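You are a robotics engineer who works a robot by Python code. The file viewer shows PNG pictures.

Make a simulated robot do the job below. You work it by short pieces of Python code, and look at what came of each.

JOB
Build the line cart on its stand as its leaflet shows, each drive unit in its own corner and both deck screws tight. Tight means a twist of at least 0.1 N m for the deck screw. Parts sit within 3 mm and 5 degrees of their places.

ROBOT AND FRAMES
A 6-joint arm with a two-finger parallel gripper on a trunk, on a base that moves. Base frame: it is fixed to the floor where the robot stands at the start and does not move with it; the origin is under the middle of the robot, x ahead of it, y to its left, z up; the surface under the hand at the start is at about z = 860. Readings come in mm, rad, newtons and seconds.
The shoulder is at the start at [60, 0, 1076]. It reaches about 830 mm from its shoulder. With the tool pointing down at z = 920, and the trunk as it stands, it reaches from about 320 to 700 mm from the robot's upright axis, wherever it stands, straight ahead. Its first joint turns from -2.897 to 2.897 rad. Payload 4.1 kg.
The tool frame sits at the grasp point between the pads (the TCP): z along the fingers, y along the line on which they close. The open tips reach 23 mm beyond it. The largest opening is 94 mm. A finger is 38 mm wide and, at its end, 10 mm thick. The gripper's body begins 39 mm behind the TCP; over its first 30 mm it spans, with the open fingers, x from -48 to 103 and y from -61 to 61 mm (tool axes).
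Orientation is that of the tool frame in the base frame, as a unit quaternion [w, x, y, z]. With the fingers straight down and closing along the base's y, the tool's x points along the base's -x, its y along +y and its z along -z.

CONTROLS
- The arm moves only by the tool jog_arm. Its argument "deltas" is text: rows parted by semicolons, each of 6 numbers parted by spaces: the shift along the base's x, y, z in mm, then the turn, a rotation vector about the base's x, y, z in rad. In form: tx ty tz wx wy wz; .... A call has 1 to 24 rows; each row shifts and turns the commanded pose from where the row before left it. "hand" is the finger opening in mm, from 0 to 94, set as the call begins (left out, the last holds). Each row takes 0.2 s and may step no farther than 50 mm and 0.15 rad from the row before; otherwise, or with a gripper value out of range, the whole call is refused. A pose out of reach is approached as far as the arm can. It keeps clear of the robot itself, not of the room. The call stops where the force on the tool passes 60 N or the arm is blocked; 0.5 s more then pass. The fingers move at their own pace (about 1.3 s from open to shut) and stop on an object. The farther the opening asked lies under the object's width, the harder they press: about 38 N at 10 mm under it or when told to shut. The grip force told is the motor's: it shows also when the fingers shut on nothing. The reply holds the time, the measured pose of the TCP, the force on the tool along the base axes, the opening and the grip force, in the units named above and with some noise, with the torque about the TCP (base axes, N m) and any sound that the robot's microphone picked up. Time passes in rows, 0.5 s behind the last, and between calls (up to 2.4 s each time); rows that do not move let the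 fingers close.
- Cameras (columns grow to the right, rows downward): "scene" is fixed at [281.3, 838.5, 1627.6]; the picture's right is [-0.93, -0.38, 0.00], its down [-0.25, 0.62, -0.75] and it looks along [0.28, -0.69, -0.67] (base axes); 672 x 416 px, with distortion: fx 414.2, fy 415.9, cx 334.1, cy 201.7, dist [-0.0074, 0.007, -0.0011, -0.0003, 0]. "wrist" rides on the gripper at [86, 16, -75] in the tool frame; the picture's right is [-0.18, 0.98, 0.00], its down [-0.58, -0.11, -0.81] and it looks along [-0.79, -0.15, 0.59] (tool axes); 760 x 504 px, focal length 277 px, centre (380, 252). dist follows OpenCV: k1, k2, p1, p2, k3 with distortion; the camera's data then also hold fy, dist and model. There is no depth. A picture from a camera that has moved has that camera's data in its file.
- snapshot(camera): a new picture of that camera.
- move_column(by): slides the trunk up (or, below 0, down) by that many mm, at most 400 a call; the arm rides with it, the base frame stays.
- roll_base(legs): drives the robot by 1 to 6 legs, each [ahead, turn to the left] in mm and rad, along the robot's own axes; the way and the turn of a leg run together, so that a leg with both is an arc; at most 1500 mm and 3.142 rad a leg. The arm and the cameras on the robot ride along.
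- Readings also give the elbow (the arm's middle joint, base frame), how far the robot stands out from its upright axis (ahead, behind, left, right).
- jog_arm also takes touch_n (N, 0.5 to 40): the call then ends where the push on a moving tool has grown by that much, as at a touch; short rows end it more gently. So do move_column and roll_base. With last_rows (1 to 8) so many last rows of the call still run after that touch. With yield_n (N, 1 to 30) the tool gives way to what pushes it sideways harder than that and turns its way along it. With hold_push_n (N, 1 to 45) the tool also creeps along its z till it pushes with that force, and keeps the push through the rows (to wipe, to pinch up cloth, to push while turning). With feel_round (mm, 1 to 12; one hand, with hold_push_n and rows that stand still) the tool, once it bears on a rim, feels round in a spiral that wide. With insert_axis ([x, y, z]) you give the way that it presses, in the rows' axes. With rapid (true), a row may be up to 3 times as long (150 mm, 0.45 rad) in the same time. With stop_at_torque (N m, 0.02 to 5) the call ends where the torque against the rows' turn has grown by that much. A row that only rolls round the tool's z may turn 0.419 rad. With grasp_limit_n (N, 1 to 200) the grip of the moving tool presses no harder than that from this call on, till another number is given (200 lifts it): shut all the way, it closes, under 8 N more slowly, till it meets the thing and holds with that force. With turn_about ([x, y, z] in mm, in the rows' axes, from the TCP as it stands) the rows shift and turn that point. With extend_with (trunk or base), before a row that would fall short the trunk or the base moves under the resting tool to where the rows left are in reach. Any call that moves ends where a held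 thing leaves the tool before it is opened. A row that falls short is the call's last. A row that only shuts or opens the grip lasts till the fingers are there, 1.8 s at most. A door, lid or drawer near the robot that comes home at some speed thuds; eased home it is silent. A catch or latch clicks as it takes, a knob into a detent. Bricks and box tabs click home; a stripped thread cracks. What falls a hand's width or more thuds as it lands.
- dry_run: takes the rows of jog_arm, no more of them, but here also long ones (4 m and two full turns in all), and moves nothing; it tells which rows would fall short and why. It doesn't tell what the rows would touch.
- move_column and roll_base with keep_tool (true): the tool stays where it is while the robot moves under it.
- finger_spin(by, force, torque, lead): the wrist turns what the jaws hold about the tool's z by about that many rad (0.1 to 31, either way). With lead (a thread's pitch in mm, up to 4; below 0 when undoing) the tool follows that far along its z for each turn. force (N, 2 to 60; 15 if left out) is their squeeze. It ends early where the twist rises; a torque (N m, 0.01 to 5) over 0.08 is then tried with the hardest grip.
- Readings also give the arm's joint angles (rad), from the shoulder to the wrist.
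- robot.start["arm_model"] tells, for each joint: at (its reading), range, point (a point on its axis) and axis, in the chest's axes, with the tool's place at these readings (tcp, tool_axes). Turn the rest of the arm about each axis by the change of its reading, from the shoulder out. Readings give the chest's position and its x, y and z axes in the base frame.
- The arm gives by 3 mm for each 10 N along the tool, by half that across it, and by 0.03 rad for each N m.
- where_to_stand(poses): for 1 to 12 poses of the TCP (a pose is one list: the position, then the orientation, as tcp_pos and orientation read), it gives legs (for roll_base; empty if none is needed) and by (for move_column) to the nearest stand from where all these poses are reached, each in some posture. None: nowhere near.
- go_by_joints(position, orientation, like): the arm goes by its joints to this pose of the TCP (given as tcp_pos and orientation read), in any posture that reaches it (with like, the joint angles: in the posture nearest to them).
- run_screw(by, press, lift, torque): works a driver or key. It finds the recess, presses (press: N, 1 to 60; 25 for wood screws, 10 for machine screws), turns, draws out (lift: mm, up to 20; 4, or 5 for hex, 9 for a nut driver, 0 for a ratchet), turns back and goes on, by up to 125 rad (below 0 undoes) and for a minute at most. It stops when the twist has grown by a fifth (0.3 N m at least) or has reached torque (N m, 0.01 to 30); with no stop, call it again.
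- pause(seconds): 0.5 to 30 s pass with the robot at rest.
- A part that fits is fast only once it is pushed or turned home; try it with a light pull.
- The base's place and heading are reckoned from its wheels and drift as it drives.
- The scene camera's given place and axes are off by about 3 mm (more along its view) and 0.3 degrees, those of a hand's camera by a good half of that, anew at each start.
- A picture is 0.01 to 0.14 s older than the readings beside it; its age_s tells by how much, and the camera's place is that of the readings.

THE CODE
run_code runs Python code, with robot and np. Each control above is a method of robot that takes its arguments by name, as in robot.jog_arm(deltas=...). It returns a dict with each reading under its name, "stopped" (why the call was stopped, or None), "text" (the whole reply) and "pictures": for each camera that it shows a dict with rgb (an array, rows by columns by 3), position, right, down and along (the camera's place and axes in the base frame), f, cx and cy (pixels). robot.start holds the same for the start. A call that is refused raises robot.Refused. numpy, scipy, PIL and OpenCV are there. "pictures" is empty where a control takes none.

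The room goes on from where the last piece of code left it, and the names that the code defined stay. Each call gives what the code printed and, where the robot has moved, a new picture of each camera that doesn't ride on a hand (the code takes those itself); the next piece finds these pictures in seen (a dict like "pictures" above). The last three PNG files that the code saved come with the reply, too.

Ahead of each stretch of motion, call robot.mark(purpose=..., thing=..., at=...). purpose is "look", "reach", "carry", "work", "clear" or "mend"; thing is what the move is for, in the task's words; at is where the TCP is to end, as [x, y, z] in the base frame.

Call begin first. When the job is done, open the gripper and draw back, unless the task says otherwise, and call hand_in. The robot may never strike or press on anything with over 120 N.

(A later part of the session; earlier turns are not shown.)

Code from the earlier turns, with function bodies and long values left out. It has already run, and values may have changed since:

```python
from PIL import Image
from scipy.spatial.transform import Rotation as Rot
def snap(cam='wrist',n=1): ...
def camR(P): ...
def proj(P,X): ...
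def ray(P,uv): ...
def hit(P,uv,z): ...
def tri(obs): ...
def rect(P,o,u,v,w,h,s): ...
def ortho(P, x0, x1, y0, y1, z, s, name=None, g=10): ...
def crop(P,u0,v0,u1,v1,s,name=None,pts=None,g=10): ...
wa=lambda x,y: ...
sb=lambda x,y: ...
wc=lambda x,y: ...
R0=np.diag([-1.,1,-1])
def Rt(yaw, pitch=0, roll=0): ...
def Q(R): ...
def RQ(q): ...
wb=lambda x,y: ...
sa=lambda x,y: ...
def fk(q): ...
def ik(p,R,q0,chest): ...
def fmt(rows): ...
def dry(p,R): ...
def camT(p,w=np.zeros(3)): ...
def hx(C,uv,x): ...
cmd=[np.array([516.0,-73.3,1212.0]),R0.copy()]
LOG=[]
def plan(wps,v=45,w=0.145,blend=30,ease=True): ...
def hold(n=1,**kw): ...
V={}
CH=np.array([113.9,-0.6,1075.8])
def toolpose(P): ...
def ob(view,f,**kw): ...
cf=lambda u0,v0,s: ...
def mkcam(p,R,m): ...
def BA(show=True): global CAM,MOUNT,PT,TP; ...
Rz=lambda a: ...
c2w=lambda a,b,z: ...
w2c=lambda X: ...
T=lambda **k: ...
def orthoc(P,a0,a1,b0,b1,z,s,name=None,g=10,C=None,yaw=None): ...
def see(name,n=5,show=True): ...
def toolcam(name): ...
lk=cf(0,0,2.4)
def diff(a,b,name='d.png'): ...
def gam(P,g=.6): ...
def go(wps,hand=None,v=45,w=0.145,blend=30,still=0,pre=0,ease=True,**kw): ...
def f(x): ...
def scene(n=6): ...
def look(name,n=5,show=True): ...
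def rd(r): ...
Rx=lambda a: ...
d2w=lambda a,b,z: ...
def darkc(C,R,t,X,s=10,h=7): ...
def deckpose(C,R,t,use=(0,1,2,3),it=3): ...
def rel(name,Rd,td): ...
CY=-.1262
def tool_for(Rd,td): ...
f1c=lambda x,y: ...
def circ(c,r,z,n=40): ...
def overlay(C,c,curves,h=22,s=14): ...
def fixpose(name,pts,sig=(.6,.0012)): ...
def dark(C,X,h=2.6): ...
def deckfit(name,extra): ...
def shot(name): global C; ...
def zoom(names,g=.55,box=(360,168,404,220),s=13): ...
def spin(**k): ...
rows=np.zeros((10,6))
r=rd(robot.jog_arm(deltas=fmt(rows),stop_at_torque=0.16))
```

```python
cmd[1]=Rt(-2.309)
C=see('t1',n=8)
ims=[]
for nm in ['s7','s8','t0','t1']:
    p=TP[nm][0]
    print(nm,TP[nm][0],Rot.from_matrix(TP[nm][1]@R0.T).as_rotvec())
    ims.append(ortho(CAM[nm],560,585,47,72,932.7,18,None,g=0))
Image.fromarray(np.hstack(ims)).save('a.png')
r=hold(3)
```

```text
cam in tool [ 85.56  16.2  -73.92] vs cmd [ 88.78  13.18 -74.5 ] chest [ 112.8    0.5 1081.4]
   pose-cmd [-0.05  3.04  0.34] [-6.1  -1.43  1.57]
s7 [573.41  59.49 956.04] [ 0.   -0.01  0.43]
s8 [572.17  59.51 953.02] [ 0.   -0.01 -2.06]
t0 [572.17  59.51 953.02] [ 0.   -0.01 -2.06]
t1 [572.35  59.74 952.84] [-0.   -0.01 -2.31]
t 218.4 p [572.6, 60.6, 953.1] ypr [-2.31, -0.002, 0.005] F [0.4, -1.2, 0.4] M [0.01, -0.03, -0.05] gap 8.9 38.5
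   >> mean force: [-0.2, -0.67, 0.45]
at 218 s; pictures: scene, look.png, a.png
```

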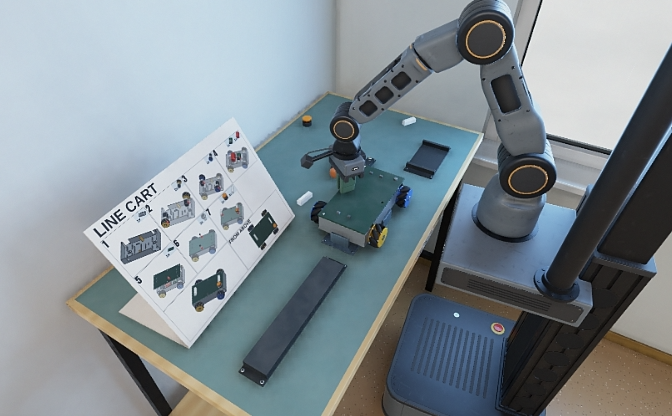

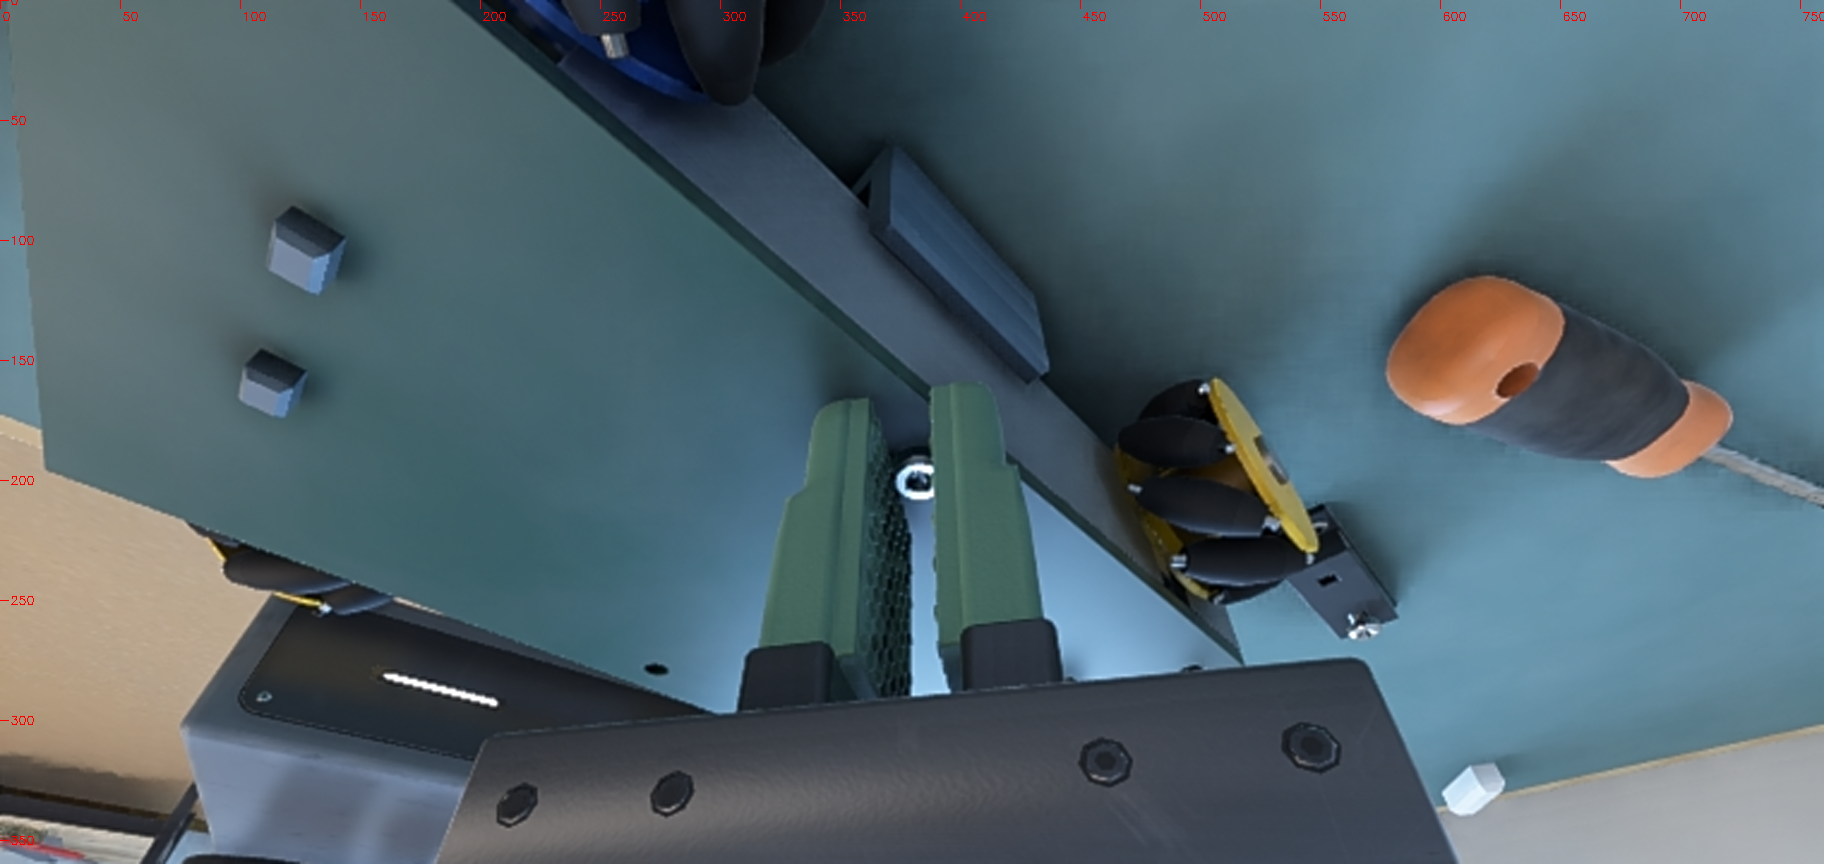

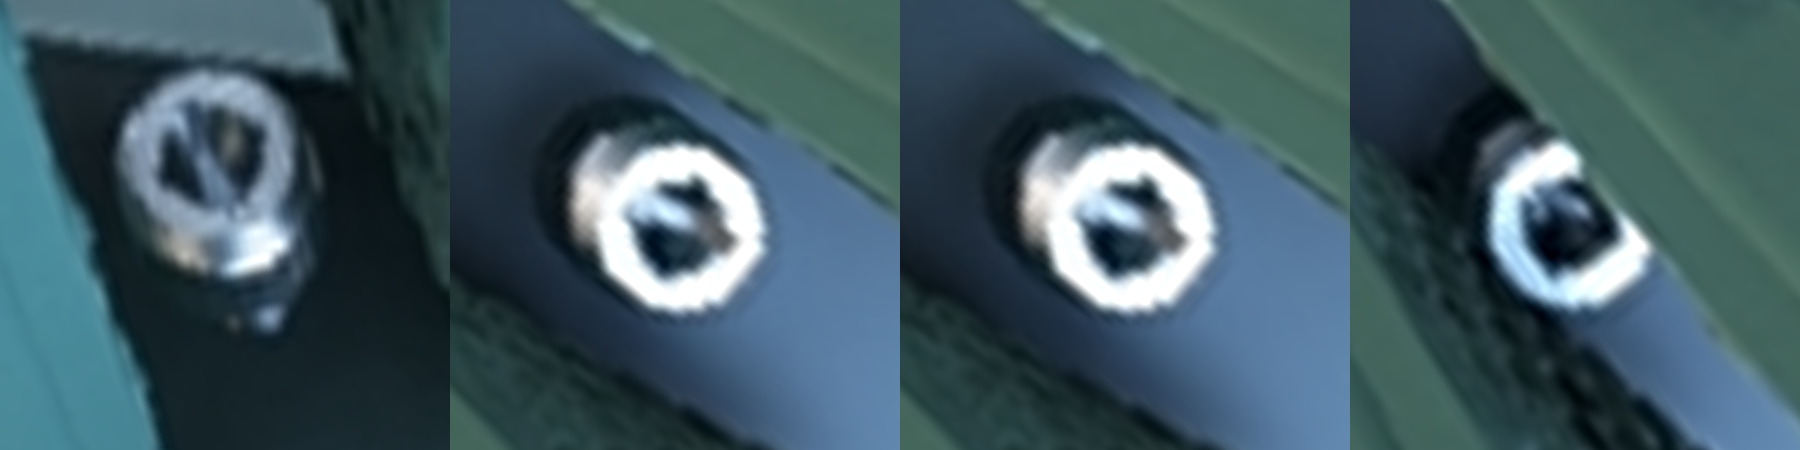

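```python
M=np.array([l[2]['moment'] for l in LOG]);F=np.array([l[2]['contact_force'] for l in LOG]);G=np.array([l[2]['gripper_force'] for l in LOG])
m=G<1
print(m.sum(),M[m].std(0),M[m].mean(0),F[m].std(0))
print(M[m][:,2])
r=robot.snapshot(camera='wrist');print(r.keys());print(r['text'][:600])
print([k for k in dir(robot) if not k.startswith('_')])
```

```text
31 [0.02 0.02 0.02] [ 0.  0. -0.] [0.46 0.48 0.72]
[ 0.01 -0.03  0.01 -0.02  0.01 -0.02  0.01 -0.01 -0.02  0.01 -0.01  0.    0.   -0.02 -0.01  0.    0.01  0.02 -0.02 -0.02  0.06 -0.01 -0.02  0.
  0.03 -0.01 -0.01 -0.02  0.    0.   -0.02]
dict_keys(['stopped', 'text', 'taken', 'pictures'])
taken
['Refused', 'start']
at 218 s; pictures: none, as the robot has not moved
```

```python
rows=np.zeros((4,6));rows[:,5]=-0.1
r=rd(robot.jog_arm(deltas=fmt(rows),stop_at_torque=0.13))
print(r['text'])
```

```text
t 219.3 p [572.7, 60.7, 953.2] ypr [-2.401, -0.002, 0.006] F [0.4, -0.3, -0.1] M [0.03, 0.01, -0.08] gap 9.0 37.9
   >> stopped in row 3: the torque grew by the amount asked; the commanded pose is now the measured one
t: 219.3
tcp_pos: [572.7, 60.7, 953.2]
orientation: [0.003, 0.932, 0.362, 0.0]
contact_force: [0.4, -0.3, -0.1]
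moment: [0.03, 0.01, -0.08]
finger_gap: 9.0
gripper_force: 37.9
joint angles: [-0.15, 0.389, 0.0, 2.021, -0.01, 0.733, 2.559]
elbow: [320.8, 24.0, 1352.9]
joints allow a turn about the tool's z of: [0.349, -5.585]
trunk travel left (down, up): [-511.0, 79.0]
robot x, y, heading: [111.7, 1.9, -0.005]
stands out: [564.0, 255.0, 272.0, 268.0]
chest position: [112.9, 0.6, 1081.4]
chest axes: [[1.0, 0.0015, 0.0], [-0.0015, 1.0, -0.0001], [0.0, 0.0001, 1.0]]
stopped in row 3: the torque grew by the amount asked; the commanded pose is now the measured one
at 219 s; pictures: scene
```

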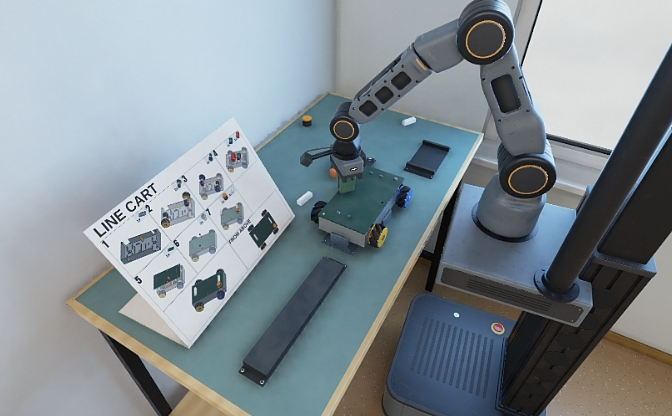

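```python
cmd[0]=np.array([572.4,56.7,952.5]);cmd[1]=Rt(-2.401)
C=see('t2',n=8,show=False)
rows=np.zeros((5,6));rows[:,5]=[-.11,-.10,-.04,-.02,-.01]
r=rd(robot.jog_arm(deltas=fmt(rows)))
cmd[1]=Rt(-2.681)
print(r['joint angles'],fk(r['joint angles'])[0]+CH)
C=see('t3',n=8,show=False)
ims=[]
for nm in ['t0','t1','t2','t3']:
    ims.append(ortho(CAM[nm],560,585,47,72,932.7,18,None,g=0))
Image.fromarray(np.hstack(ims)).save('a.png')
```

```text
cam in tool [ 83.34  15.81 -73.69] vs cmd [ 86.42  12.62 -74.3 ] chest [ 112.9    0.6 1081.4]
   pose-cmd [-0.66  2.73  0.26] [-6.14 -1.34 -0.46]
t 220.5 p [572.8, 60.6, 953.2] ypr [-2.673, -0.001, 0.006] F [2.1, 0.4, -0.8] M [0.05, -0.05, 0.17] gap 8.8 38.3
[-0.148, 0.389, 0.0, 2.019, -0.005, 0.735, 2.826] [573.67  59.28 952.49]
   cam in tool [ 85.6   17.32 -73.52] vs cmd [ 87.92  12.92 -74.2 ] chest [ 113.1    0.6 1081.4]
   pose-cmd [0.28 2.87 0.36] [-4.59 -0.21  6.97]
at 220 s; pictures: scene, a.png
```

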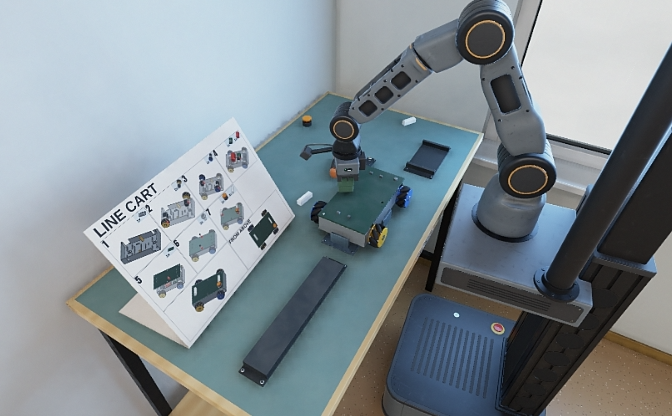

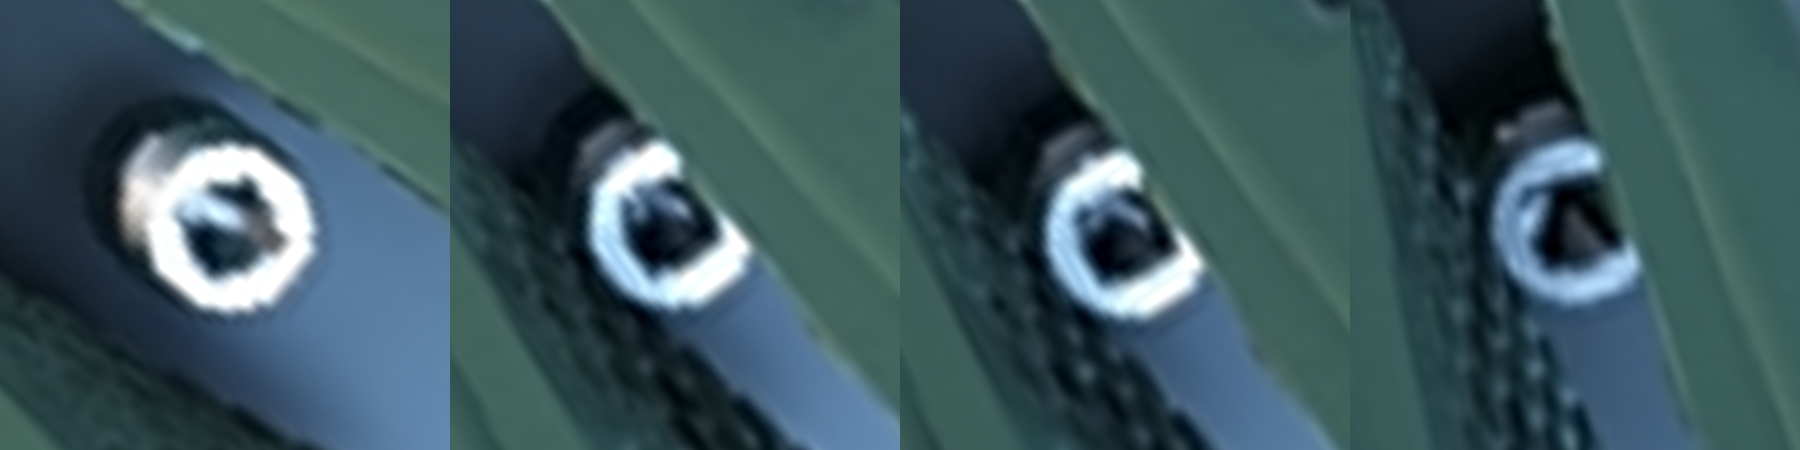

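```python
for i in range(3): r=hold(1)
```

```text
t 220.7 p [572.8, 60.6, 953.2] ypr [-2.675, -0.003, 0.003] F [0.3, -0.5, 0.3] M [0.03, 0.02, 0.17] gap 8.8 38.2
   >> mean force: [2.45, 0.03, 0.02]
t 221.0 p [572.8, 60.6, 953.2] ypr [-2.677, -0.002, 0.001] F [0.3, 0.0, 0.8] M [0.06, 0.03, 0.06] gap 8.8 37.6
   >> mean force: [0.06, -0.34, 0.44]
t 221.3 p [572.8, 60.6, 953.2] ypr [-2.677, -0.0, 0.002] F [0.1, 0.0, 0.2] M [0.03, 0.02, 0.07] gap 8.8 38.1
   >> mean force: [0.48, -0.06, 0.17]
at 221 s; pictures: scene
```

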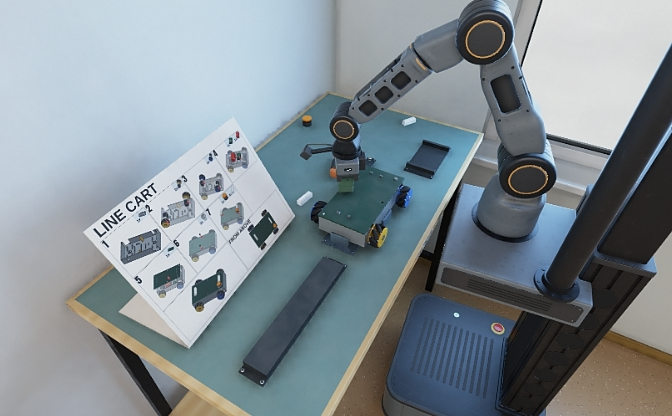

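```python
robot.mark(purpose='clear',thing='far deck screw',at=[573,55,975])
hold(1,hand=24)
robot.mark(purpose='reach',thing='near deck screw',at=[576.4,-158.5,902.5])
r=go([([572.4,56.7,978],Rt(-2.45)),([575.3,-150,978],Rt(-0.5)),([575.3,-161.45,945],Rt(CY)),([575.3,-161.45,922],None)],v=35,w=.22,rapid=True,blend=18)
C=see('u1');C=fixpose('u1',[dark(C,PT['ss'])])
print(TP['s1'][0],TP['s2'][0])
```

```text
t 222.1 p [572.8, 60.7, 953.1] ypr [-2.677, -0.002, 0.001] F [0.4, 0.1, -0.2] M [-0.01, 0.0, -0.01] gap 23.9 0.1
   >> mean force: [-0.14, 0.11, 0.04]
t 225.4 p [576.3, -157.4, 922.6] ypr [-0.128, -0.006, 0.002] F [0.2, 0.2, 0.1] M [0.0, -0.03, -0.01] gap 23.9 0.1
   rows 14 cmd [ 575.3  -161.45  922.  ] fk [ 575.92 -159.56  922.33]
   cam in tool [ 88.46  13.23 -74.49] vs cmd [ 88.39  17.36 -74.6 ] chest [ 112.7    0.5 1081.5]
   pose-cmd [0.44 2.44 0.71] [ 2.17 -6.51 -1.55]
   fix [-0.65  0.07 -0.22] [-0.06  0.12  0.22] res 0.08914574780368412 pose [ 575.09 -158.94  922.49]
[ 581.41 -124.92  922.45] [ 581.08 -123.63  902.26]
at 225 s; pictures: scene, look.png
```

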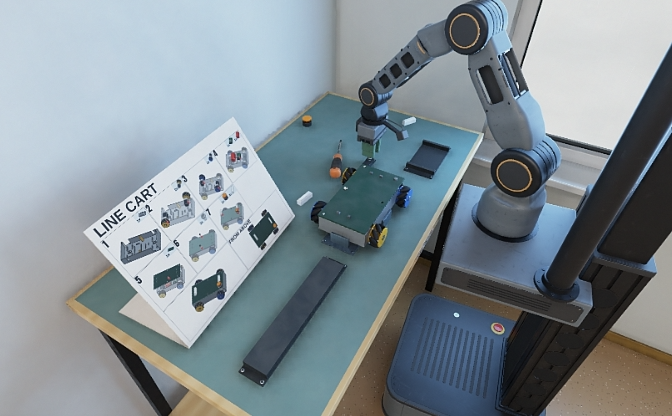

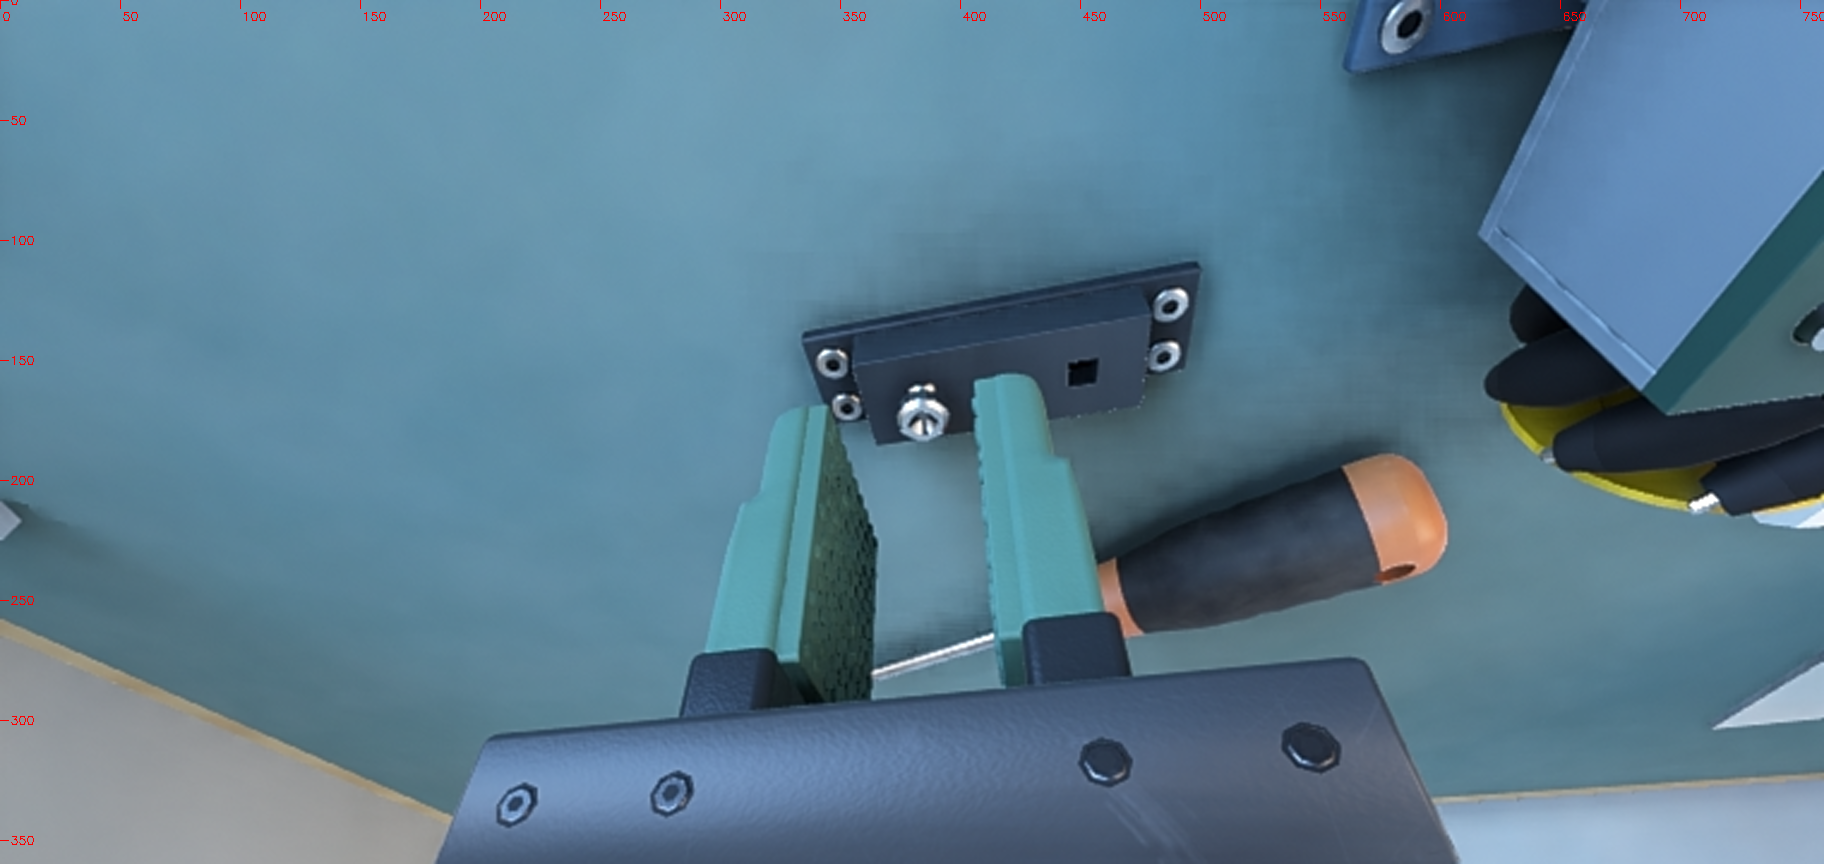

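```python
a=ortho(CAM['u1'],564,588,-170,-146,884.2,24,None,g=2)
b=ortho(CAM['s1'],568,592,-136,-112,884.2,24,None,g=2)
c=ortho(CAM['u1'],568,592,-136,-112,875.8,24,None,g=2)
Image.fromarray(np.hstack([a,b,c])).save('a.png')
for nm in ['u1','s1']:
    for k in ['hs1','hs2','ss']:
        try: print(nm,k,hit(CAM[nm],dark(CAM[nm],PT[k])[1],PT[k][2]))
        except Exception as e: print(e)
```

```text
u1 hs1 [ 578.15 -105.31  865.49]
u1 hs2 [ 589.78 -106.86  865.73]
u1 ss [541.88 -70.7  866.11]
s1 hs1 [ 578.3  -105.59  865.49]
s1 hs2 [ 587.91 -108.69  865.73]
s1 ss [542.15 -70.73 866.11]
at 225 s; pictures: a.png
```

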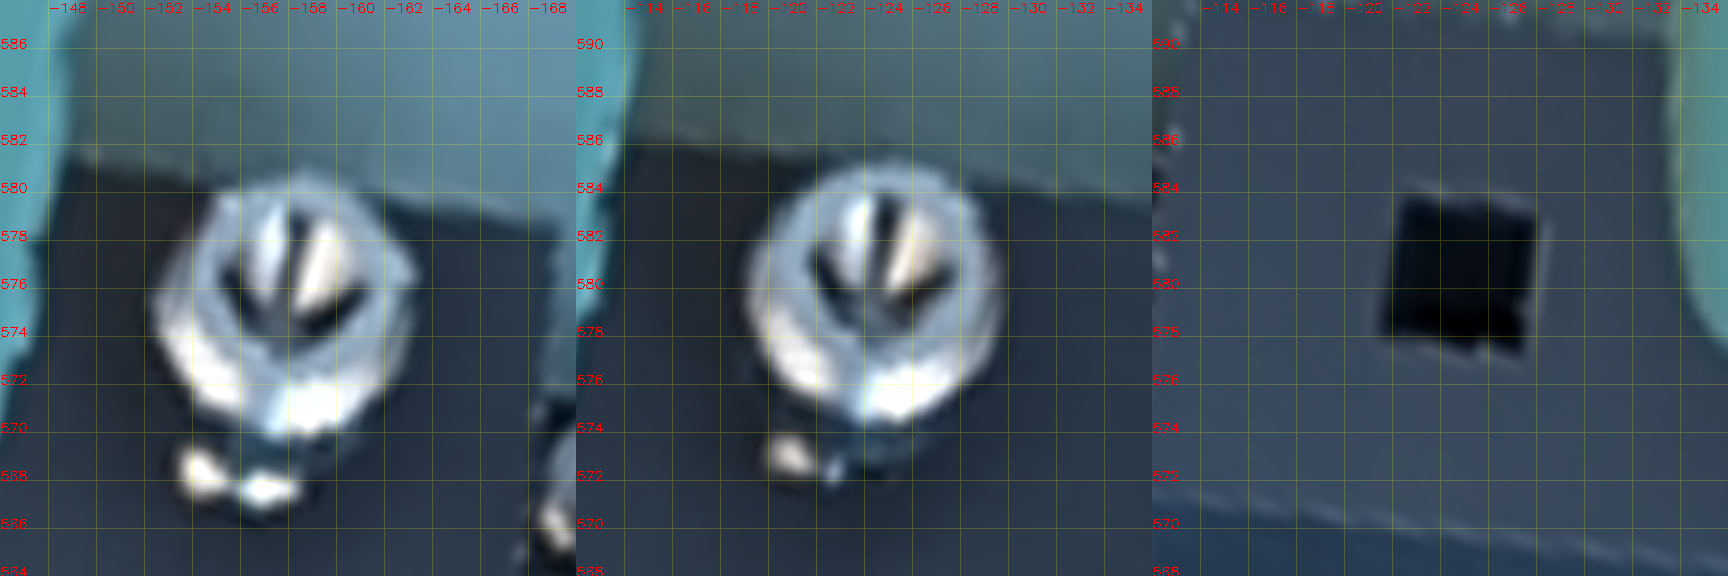

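```python
r=go([([576.1,-161.3,902.4],None)],v=7)
r=hold(1,hand=0)
C=see('u2',show=False);C=fixpose('u2',[dark(C,PT['hs1']),dark(C,PT['hs2'])])
zoom(['s2','s3','u2'])
```

```text
t 226.4 p [577.0, -157.8, 902.8] ypr [-0.128, -0.006, 0.004] F [0.1, -0.5, 0.6] M [0.03, -0.01, 0.03] gap 23.9 0.1
   rows 4 cmd [ 576.1 -161.3  902.4] fk [ 576.57 -159.4   901.63]
t 227.4 p [577.0, -157.7, 903.0] ypr [-0.128, -0.006, 0.004] F [0.9, 1.1, 1.1] M [-0.01, 0.01, -0.01] gap 9.5 38.4
   >> mean force: [-0.11, -0.08, 0.23]
   cam in tool [ 87.68  15.8  -74.04] vs cmd [ 87.63  19.32 -74.2 ] chest [ 112.8    0.5 1081.5]
   pose-cmd [0.65 2.87 0.18] [ 3.05 -5.72 -3.5 ]
   fix [-0.32 -0.27 -0.25] [-0.1   0.02  0.09] res 0.24644670765789556 pose [ 576.43 -158.7   902.33]
at 227 s; pictures: scene, a.png
```

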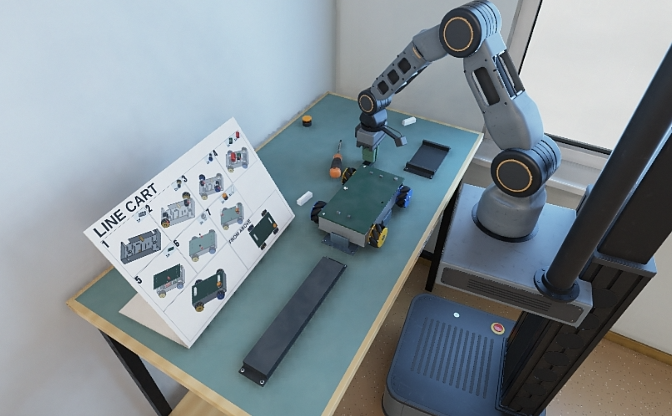

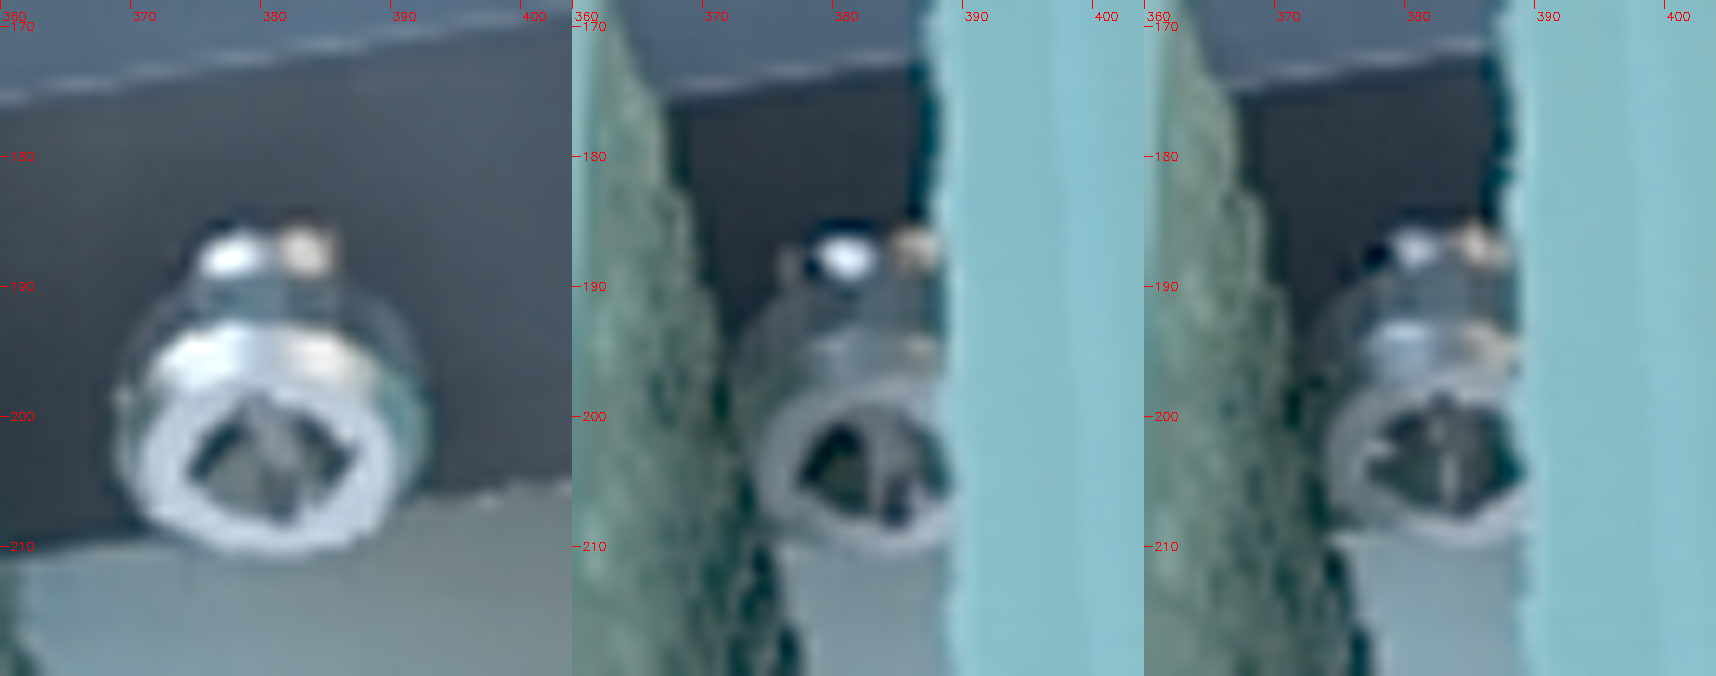

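```python
print(dry([466.9,70.2,953],Rt(CY))[:300])
robot.mark(purpose='carry',thing='near deck screw',at=[467.5,73.1,957])
r=go([([576.1,-161.3,920],None)],v=7,ease=False)
r=go([([576.1,-161.3,988],None),([466.9,70.2,988],None),([466.9,70.2,974],None)],v=35,blend=25)
C=see('u3')
```

```text
every row is in reach
t 228.5 p [575.3, -156.6, 921.0] ypr [-0.128, -0.006, 0.004] F [0.7, -0.8, 0.0] M [-0.01, -0.04, 0.03] gap 9.4 37.8
   rows 3 cmd [ 576.1 -161.3  920. ] fk [ 576.92 -158.56  920.66]
t 231.1 p [468.2, 73.8, 975.2] ypr [-0.128, -0.006, 0.004] F [0.1, -0.3, 0.0] M [-0.01, 0.03, 0.0] gap 9.4 38.2
   rows 11 cmd [466.9  70.2 974. ] fk [469.18  72.98 973.7 ]
   cam in tool [ 87.9   15.97 -73.64] vs cmd [ 87.46  19.55 -74.4 ] chest [ 112.7    0.6 1081.5]
   pose-cmd [1.47 3.28 0.61] [ 3.19 -6.02 -1.94]
at 231 s; pictures: scene, look.png
```

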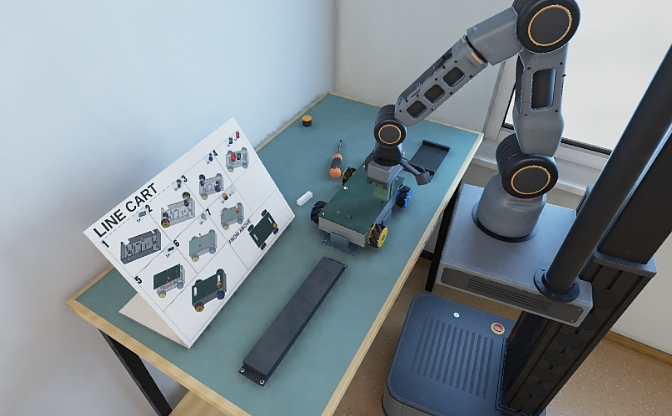

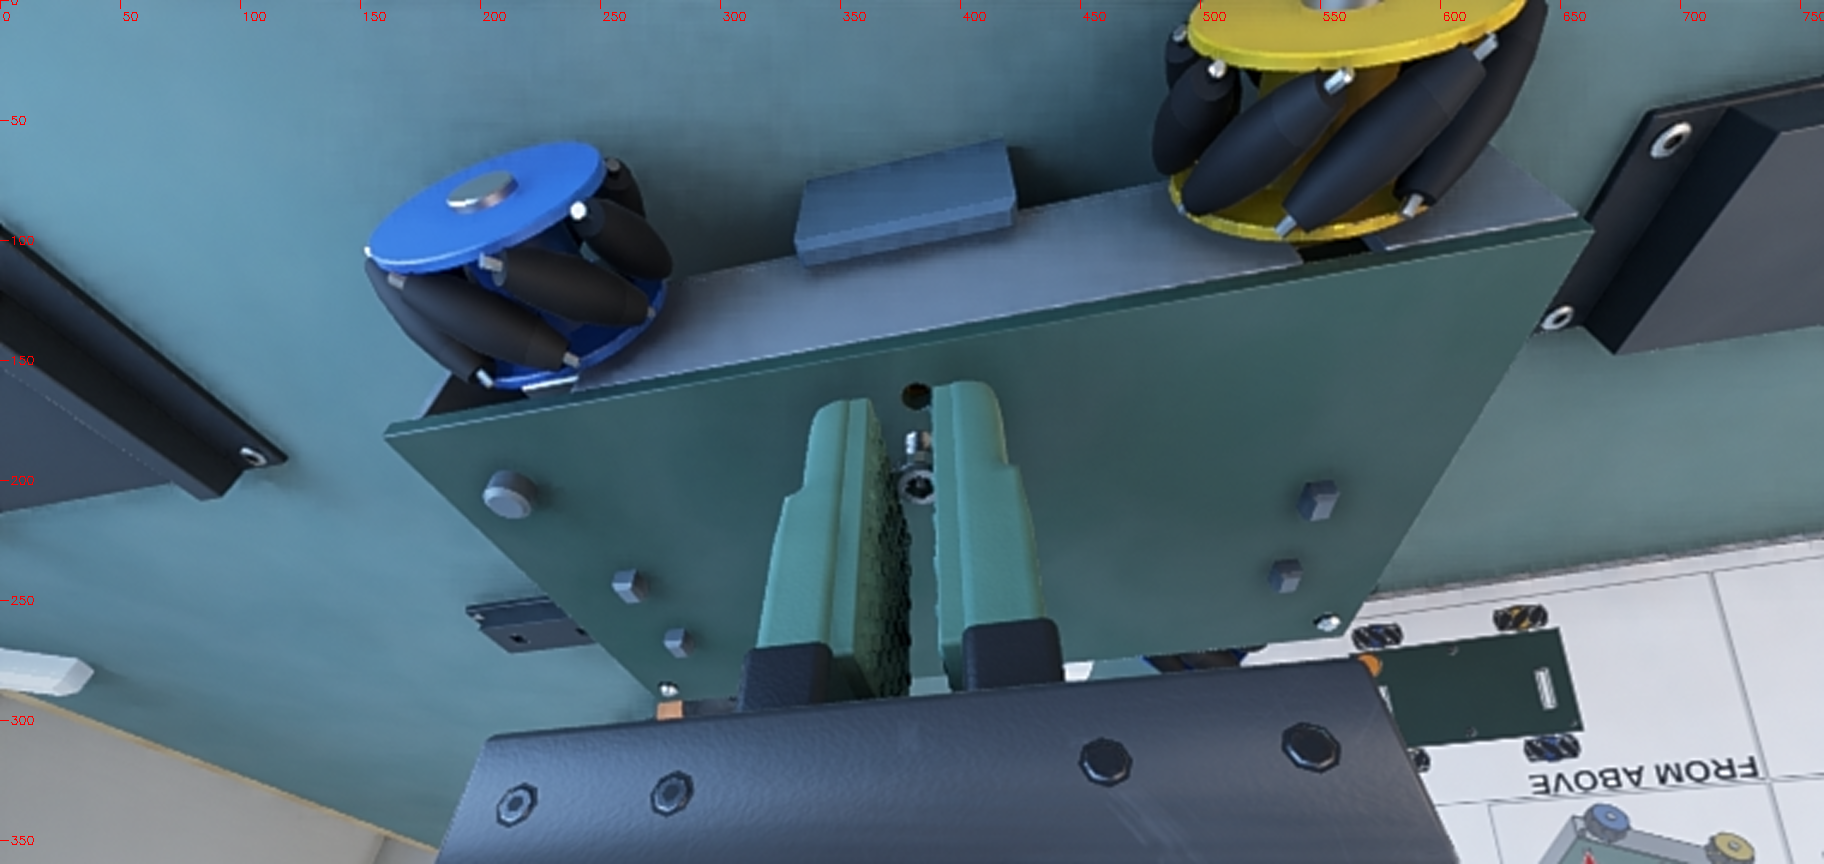

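```python
C=CAM['u3']
for nm,xy in dict(NR=(385,436),NL=(1592,231),FL=(1342,635)).items():
    print(nm,w2c(hit(C,lk(*xy),928.5)))
uv,d=darkc(C,Rz(CY),c2w(0,0,928.5),np.array([-53,0,0.]),s=20,h=5)
print(uv,d,w2c(hit(C,uv,928.5)),w2c(TP['u3'][0]))
ims=[crop(gam(V['u3'],.55),360,152,404,216,10),crop(gam(V['s4'],.55),360,152,404,216,10),crop(gam(V['u3'],.7),150,165,182,197,20),]
Image.fromarray(np.hstack(ims)).save('a.png')
ims=[crop(gam(V['u3'],.7),645,80,677,112,20),crop(gam(V['u3'],.7),540,245,572,277,20)]
Image.fromarray(np.hstack(ims)).save('b.png')
```

```text
NR [ -64.41 -119.05  928.5 ]
NL [-63.27 120.31 928.5 ]
FL [ 65.84 119.67 928.5 ]
[382.03 165.22] 6.306569612607526 [-52.04  -0.13 928.5 ] [-51.91   0.01 974.61]
at 231 s; pictures: a.png, b.png
```

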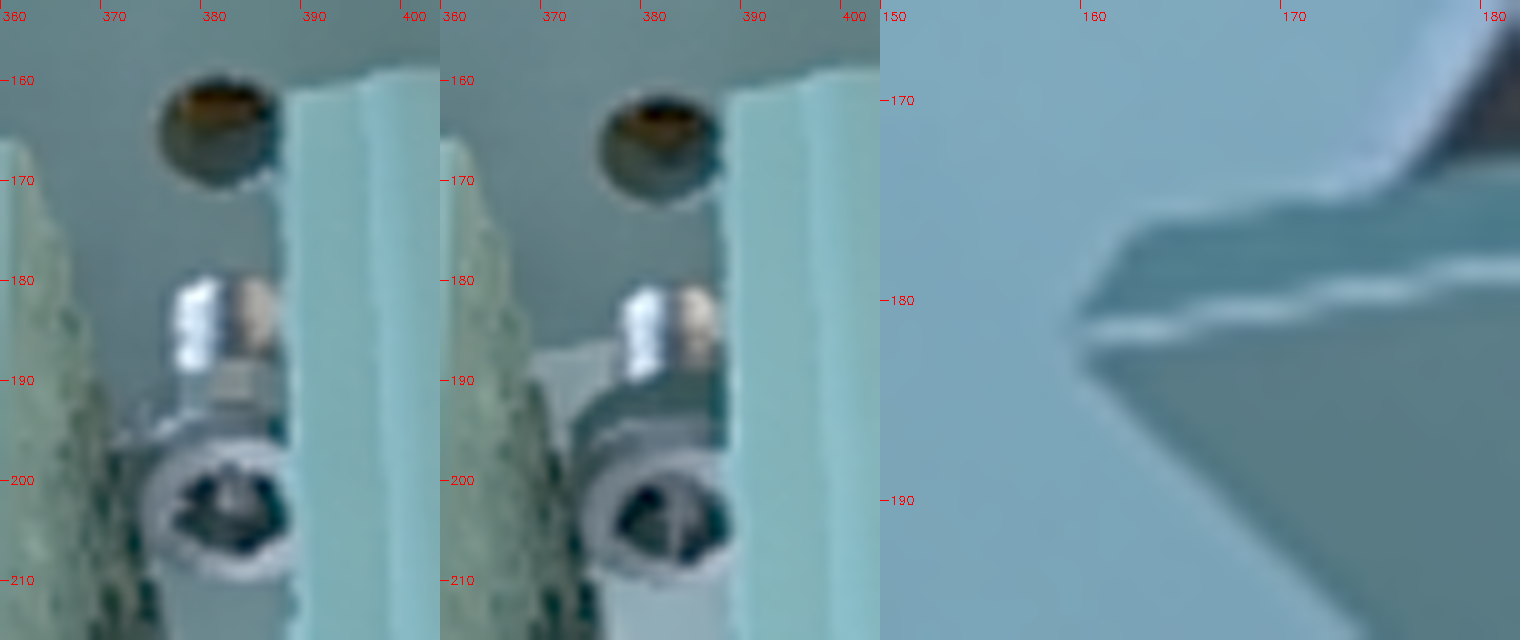

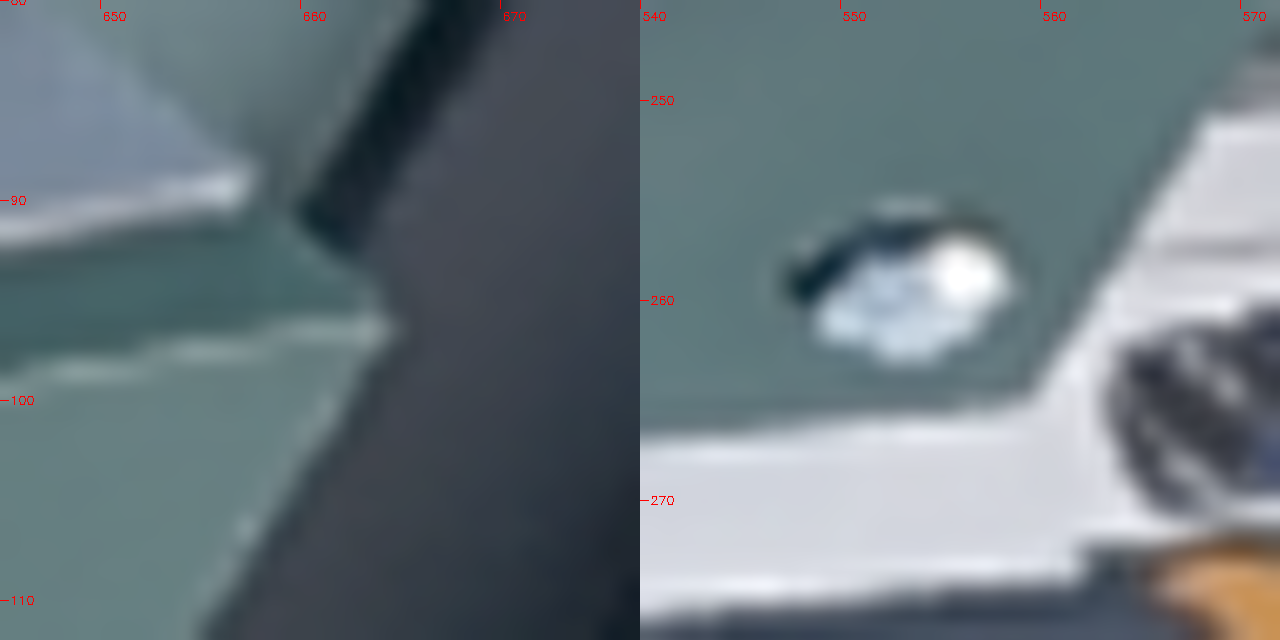

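```python
Rd,td=deckfit('u3',[((-53,0,0),uv),((-65,-120,0),(159.5,182.0)),((-65,120,0),(664.6,96.2)),((65,120,0),(559.6,265.2))])
p,R=TP['u3'];tip=p+R@np.array([0,0.1,32.5]);print('tip in deck',(tip-td)@Rd)
print(TP['s4'][0],TP['s5'][0],TP['s6'][0])
e=(tip-td)@Rd-[-53,0,0];e[2]=0
dxy=-Rd@e;print(dxy)
if np.linalg.norm(dxy)<1.5:
    r=go([(cmd[0]+[dxy[0],dxy[1],-11.5],None)],v=6)
    C=see('u4',show=False)
    zoom(['s5','u4','s6'],box=(360,160,404,212))
    print(w2c(TP['u4'][0]))
```

```text
deck [  0.99   0.02 928.76] [ 1.82  0.01 -2.34] res 0.5479263824652207 tcp in deck [-52.91  -0.05  45.83]
tip in deck [-52.72   0.11  13.34]
[571.75  60.37 976.4 ] [573.14  59.82 963.63] [573.    59.5  958.03]
[-0.29 -0.08 -0.  ]
t 231.9 p [468.2, 74.3, 962.6] ypr [-0.128, -0.006, 0.004] F [-0.4, 0.1, 1.4] M [0.0, -0.01, 0.01] gap 9.4 38.2
   rows 2 cmd [466.61  70.12 962.5 ] fk [469.42  73.03 962.41]
   cam in tool [ 87.28  14.34 -74.94] vs cmd [ 86.63  18.52 -74.6 ] chest [ 112.8    0.6 1081.5]
   pose-cmd [1.97 3.11 0.38] [ 3.08 -6.14 -3.04]
[-51.67  -0.21 962.88]
at 232 s; pictures: scene, a.png
```

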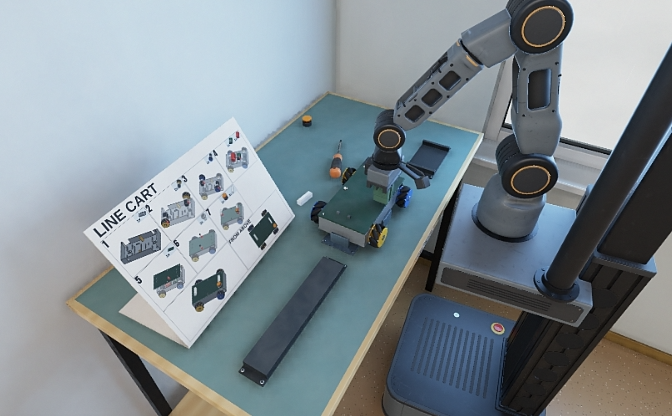

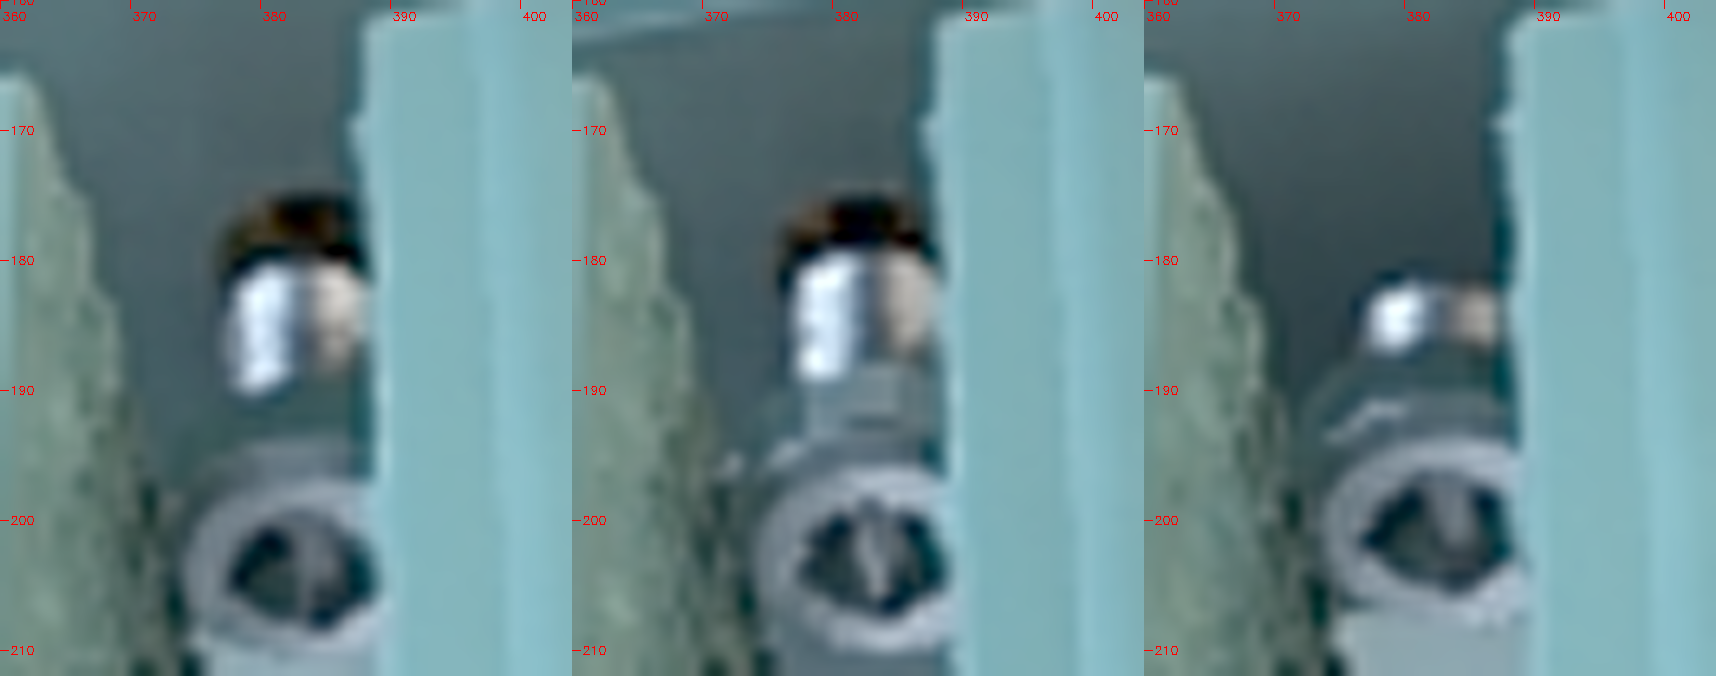

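```python
r=go([(cmd[0]+[-0.3,0,-8.5],None)],v=1.5,touch_n=3.5,ease=False)
C=see('u5',show=False)
zoom(['u4','u5','s6'],box=(360,160,404,212))
print(w2c(TP['u5'][0]))
```

```text
t 233.5 p [466.3, 73.5, 957.8] ypr [-0.13, -0.006, 0.002] F [-1.2, -0.1, 0.2] M [0.02, -0.04, 0.03] gap 9.4 38.1
   >> stopped in row 5: the force on the tool changed by as much as was asked; the commanded pose now lies on the row's line, as far along as the tool got
   rows 6 cmd [466.43  70.12 957.4 ] fk [467.67  72.59 957.02]
   cam in tool [ 87.41  15.61 -74.28] vs cmd [ 88.34  19.11 -74.2 ] chest [ 112.8    0.5 1081.4]
   pose-cmd [0.32 2.93 0.26] [ 2.3  -5.92 -3.69]
[-53.46  -0.63 957.66]
at 233 s; pictures: scene, a.png
```

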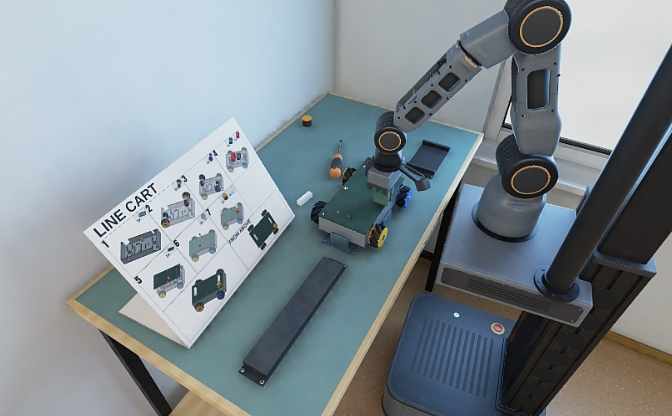

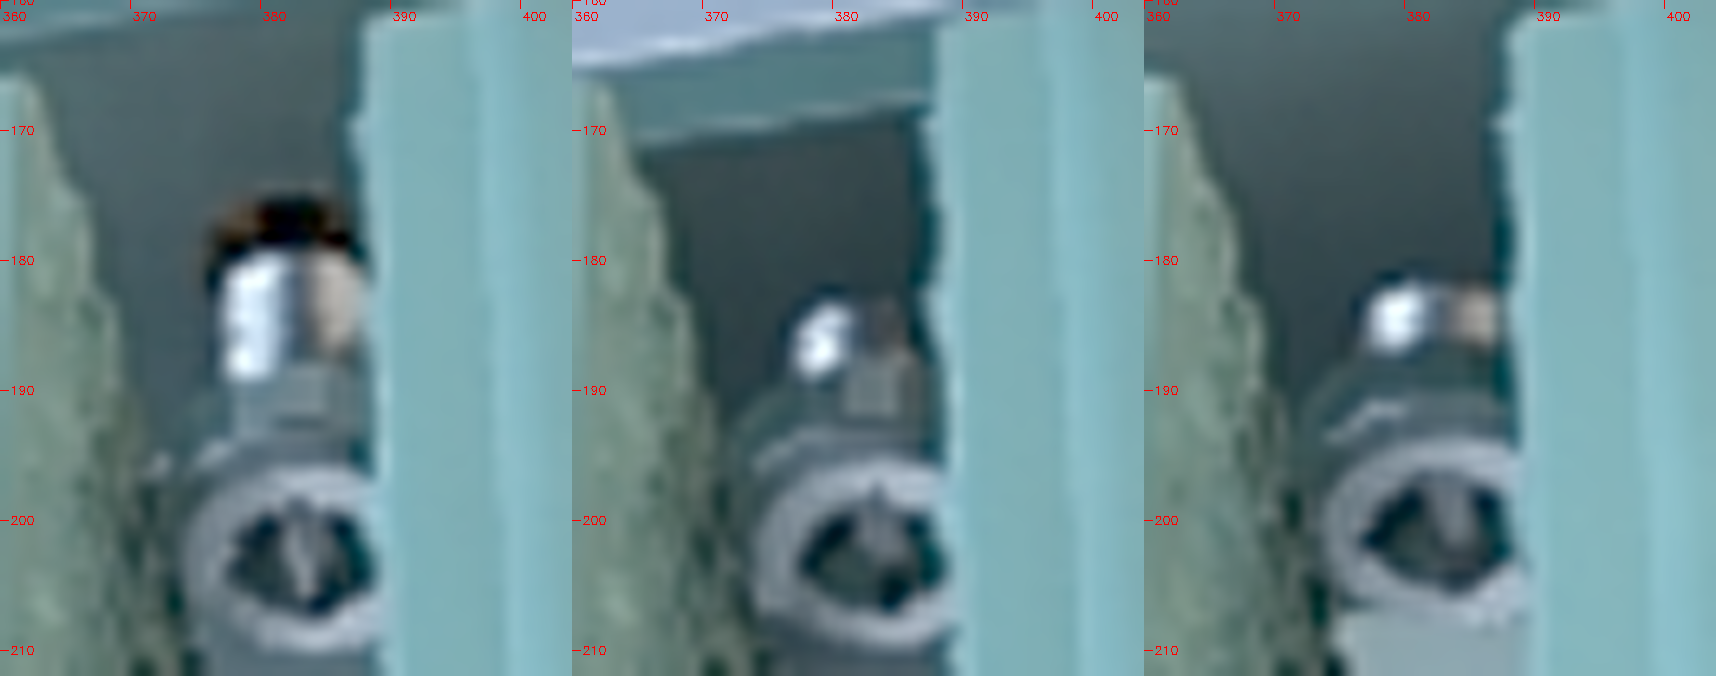

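```python
C=CAM['u5']
pts=[(-65,-120,0),(-65,120,0),(65,120,0)]
ims=[];org=[]
for X in pts:
    u,v=proj(C,(td+Rd@np.array(X,float))[None])[0].astype(int);org.append((u-12,v-12));ims.append(crop(gam(V['u5'],.7),u-12,v-12,u+12,v+12,24))
print(org);Image.fromarray(np.hstack(ims)).save('a.png')
```

```text
[(np.int64(135), np.int64(194)), (np.int64(679), np.int64(108)), (np.int64(556), np.int64(273))]
at 233 s; pictures: a.png
```

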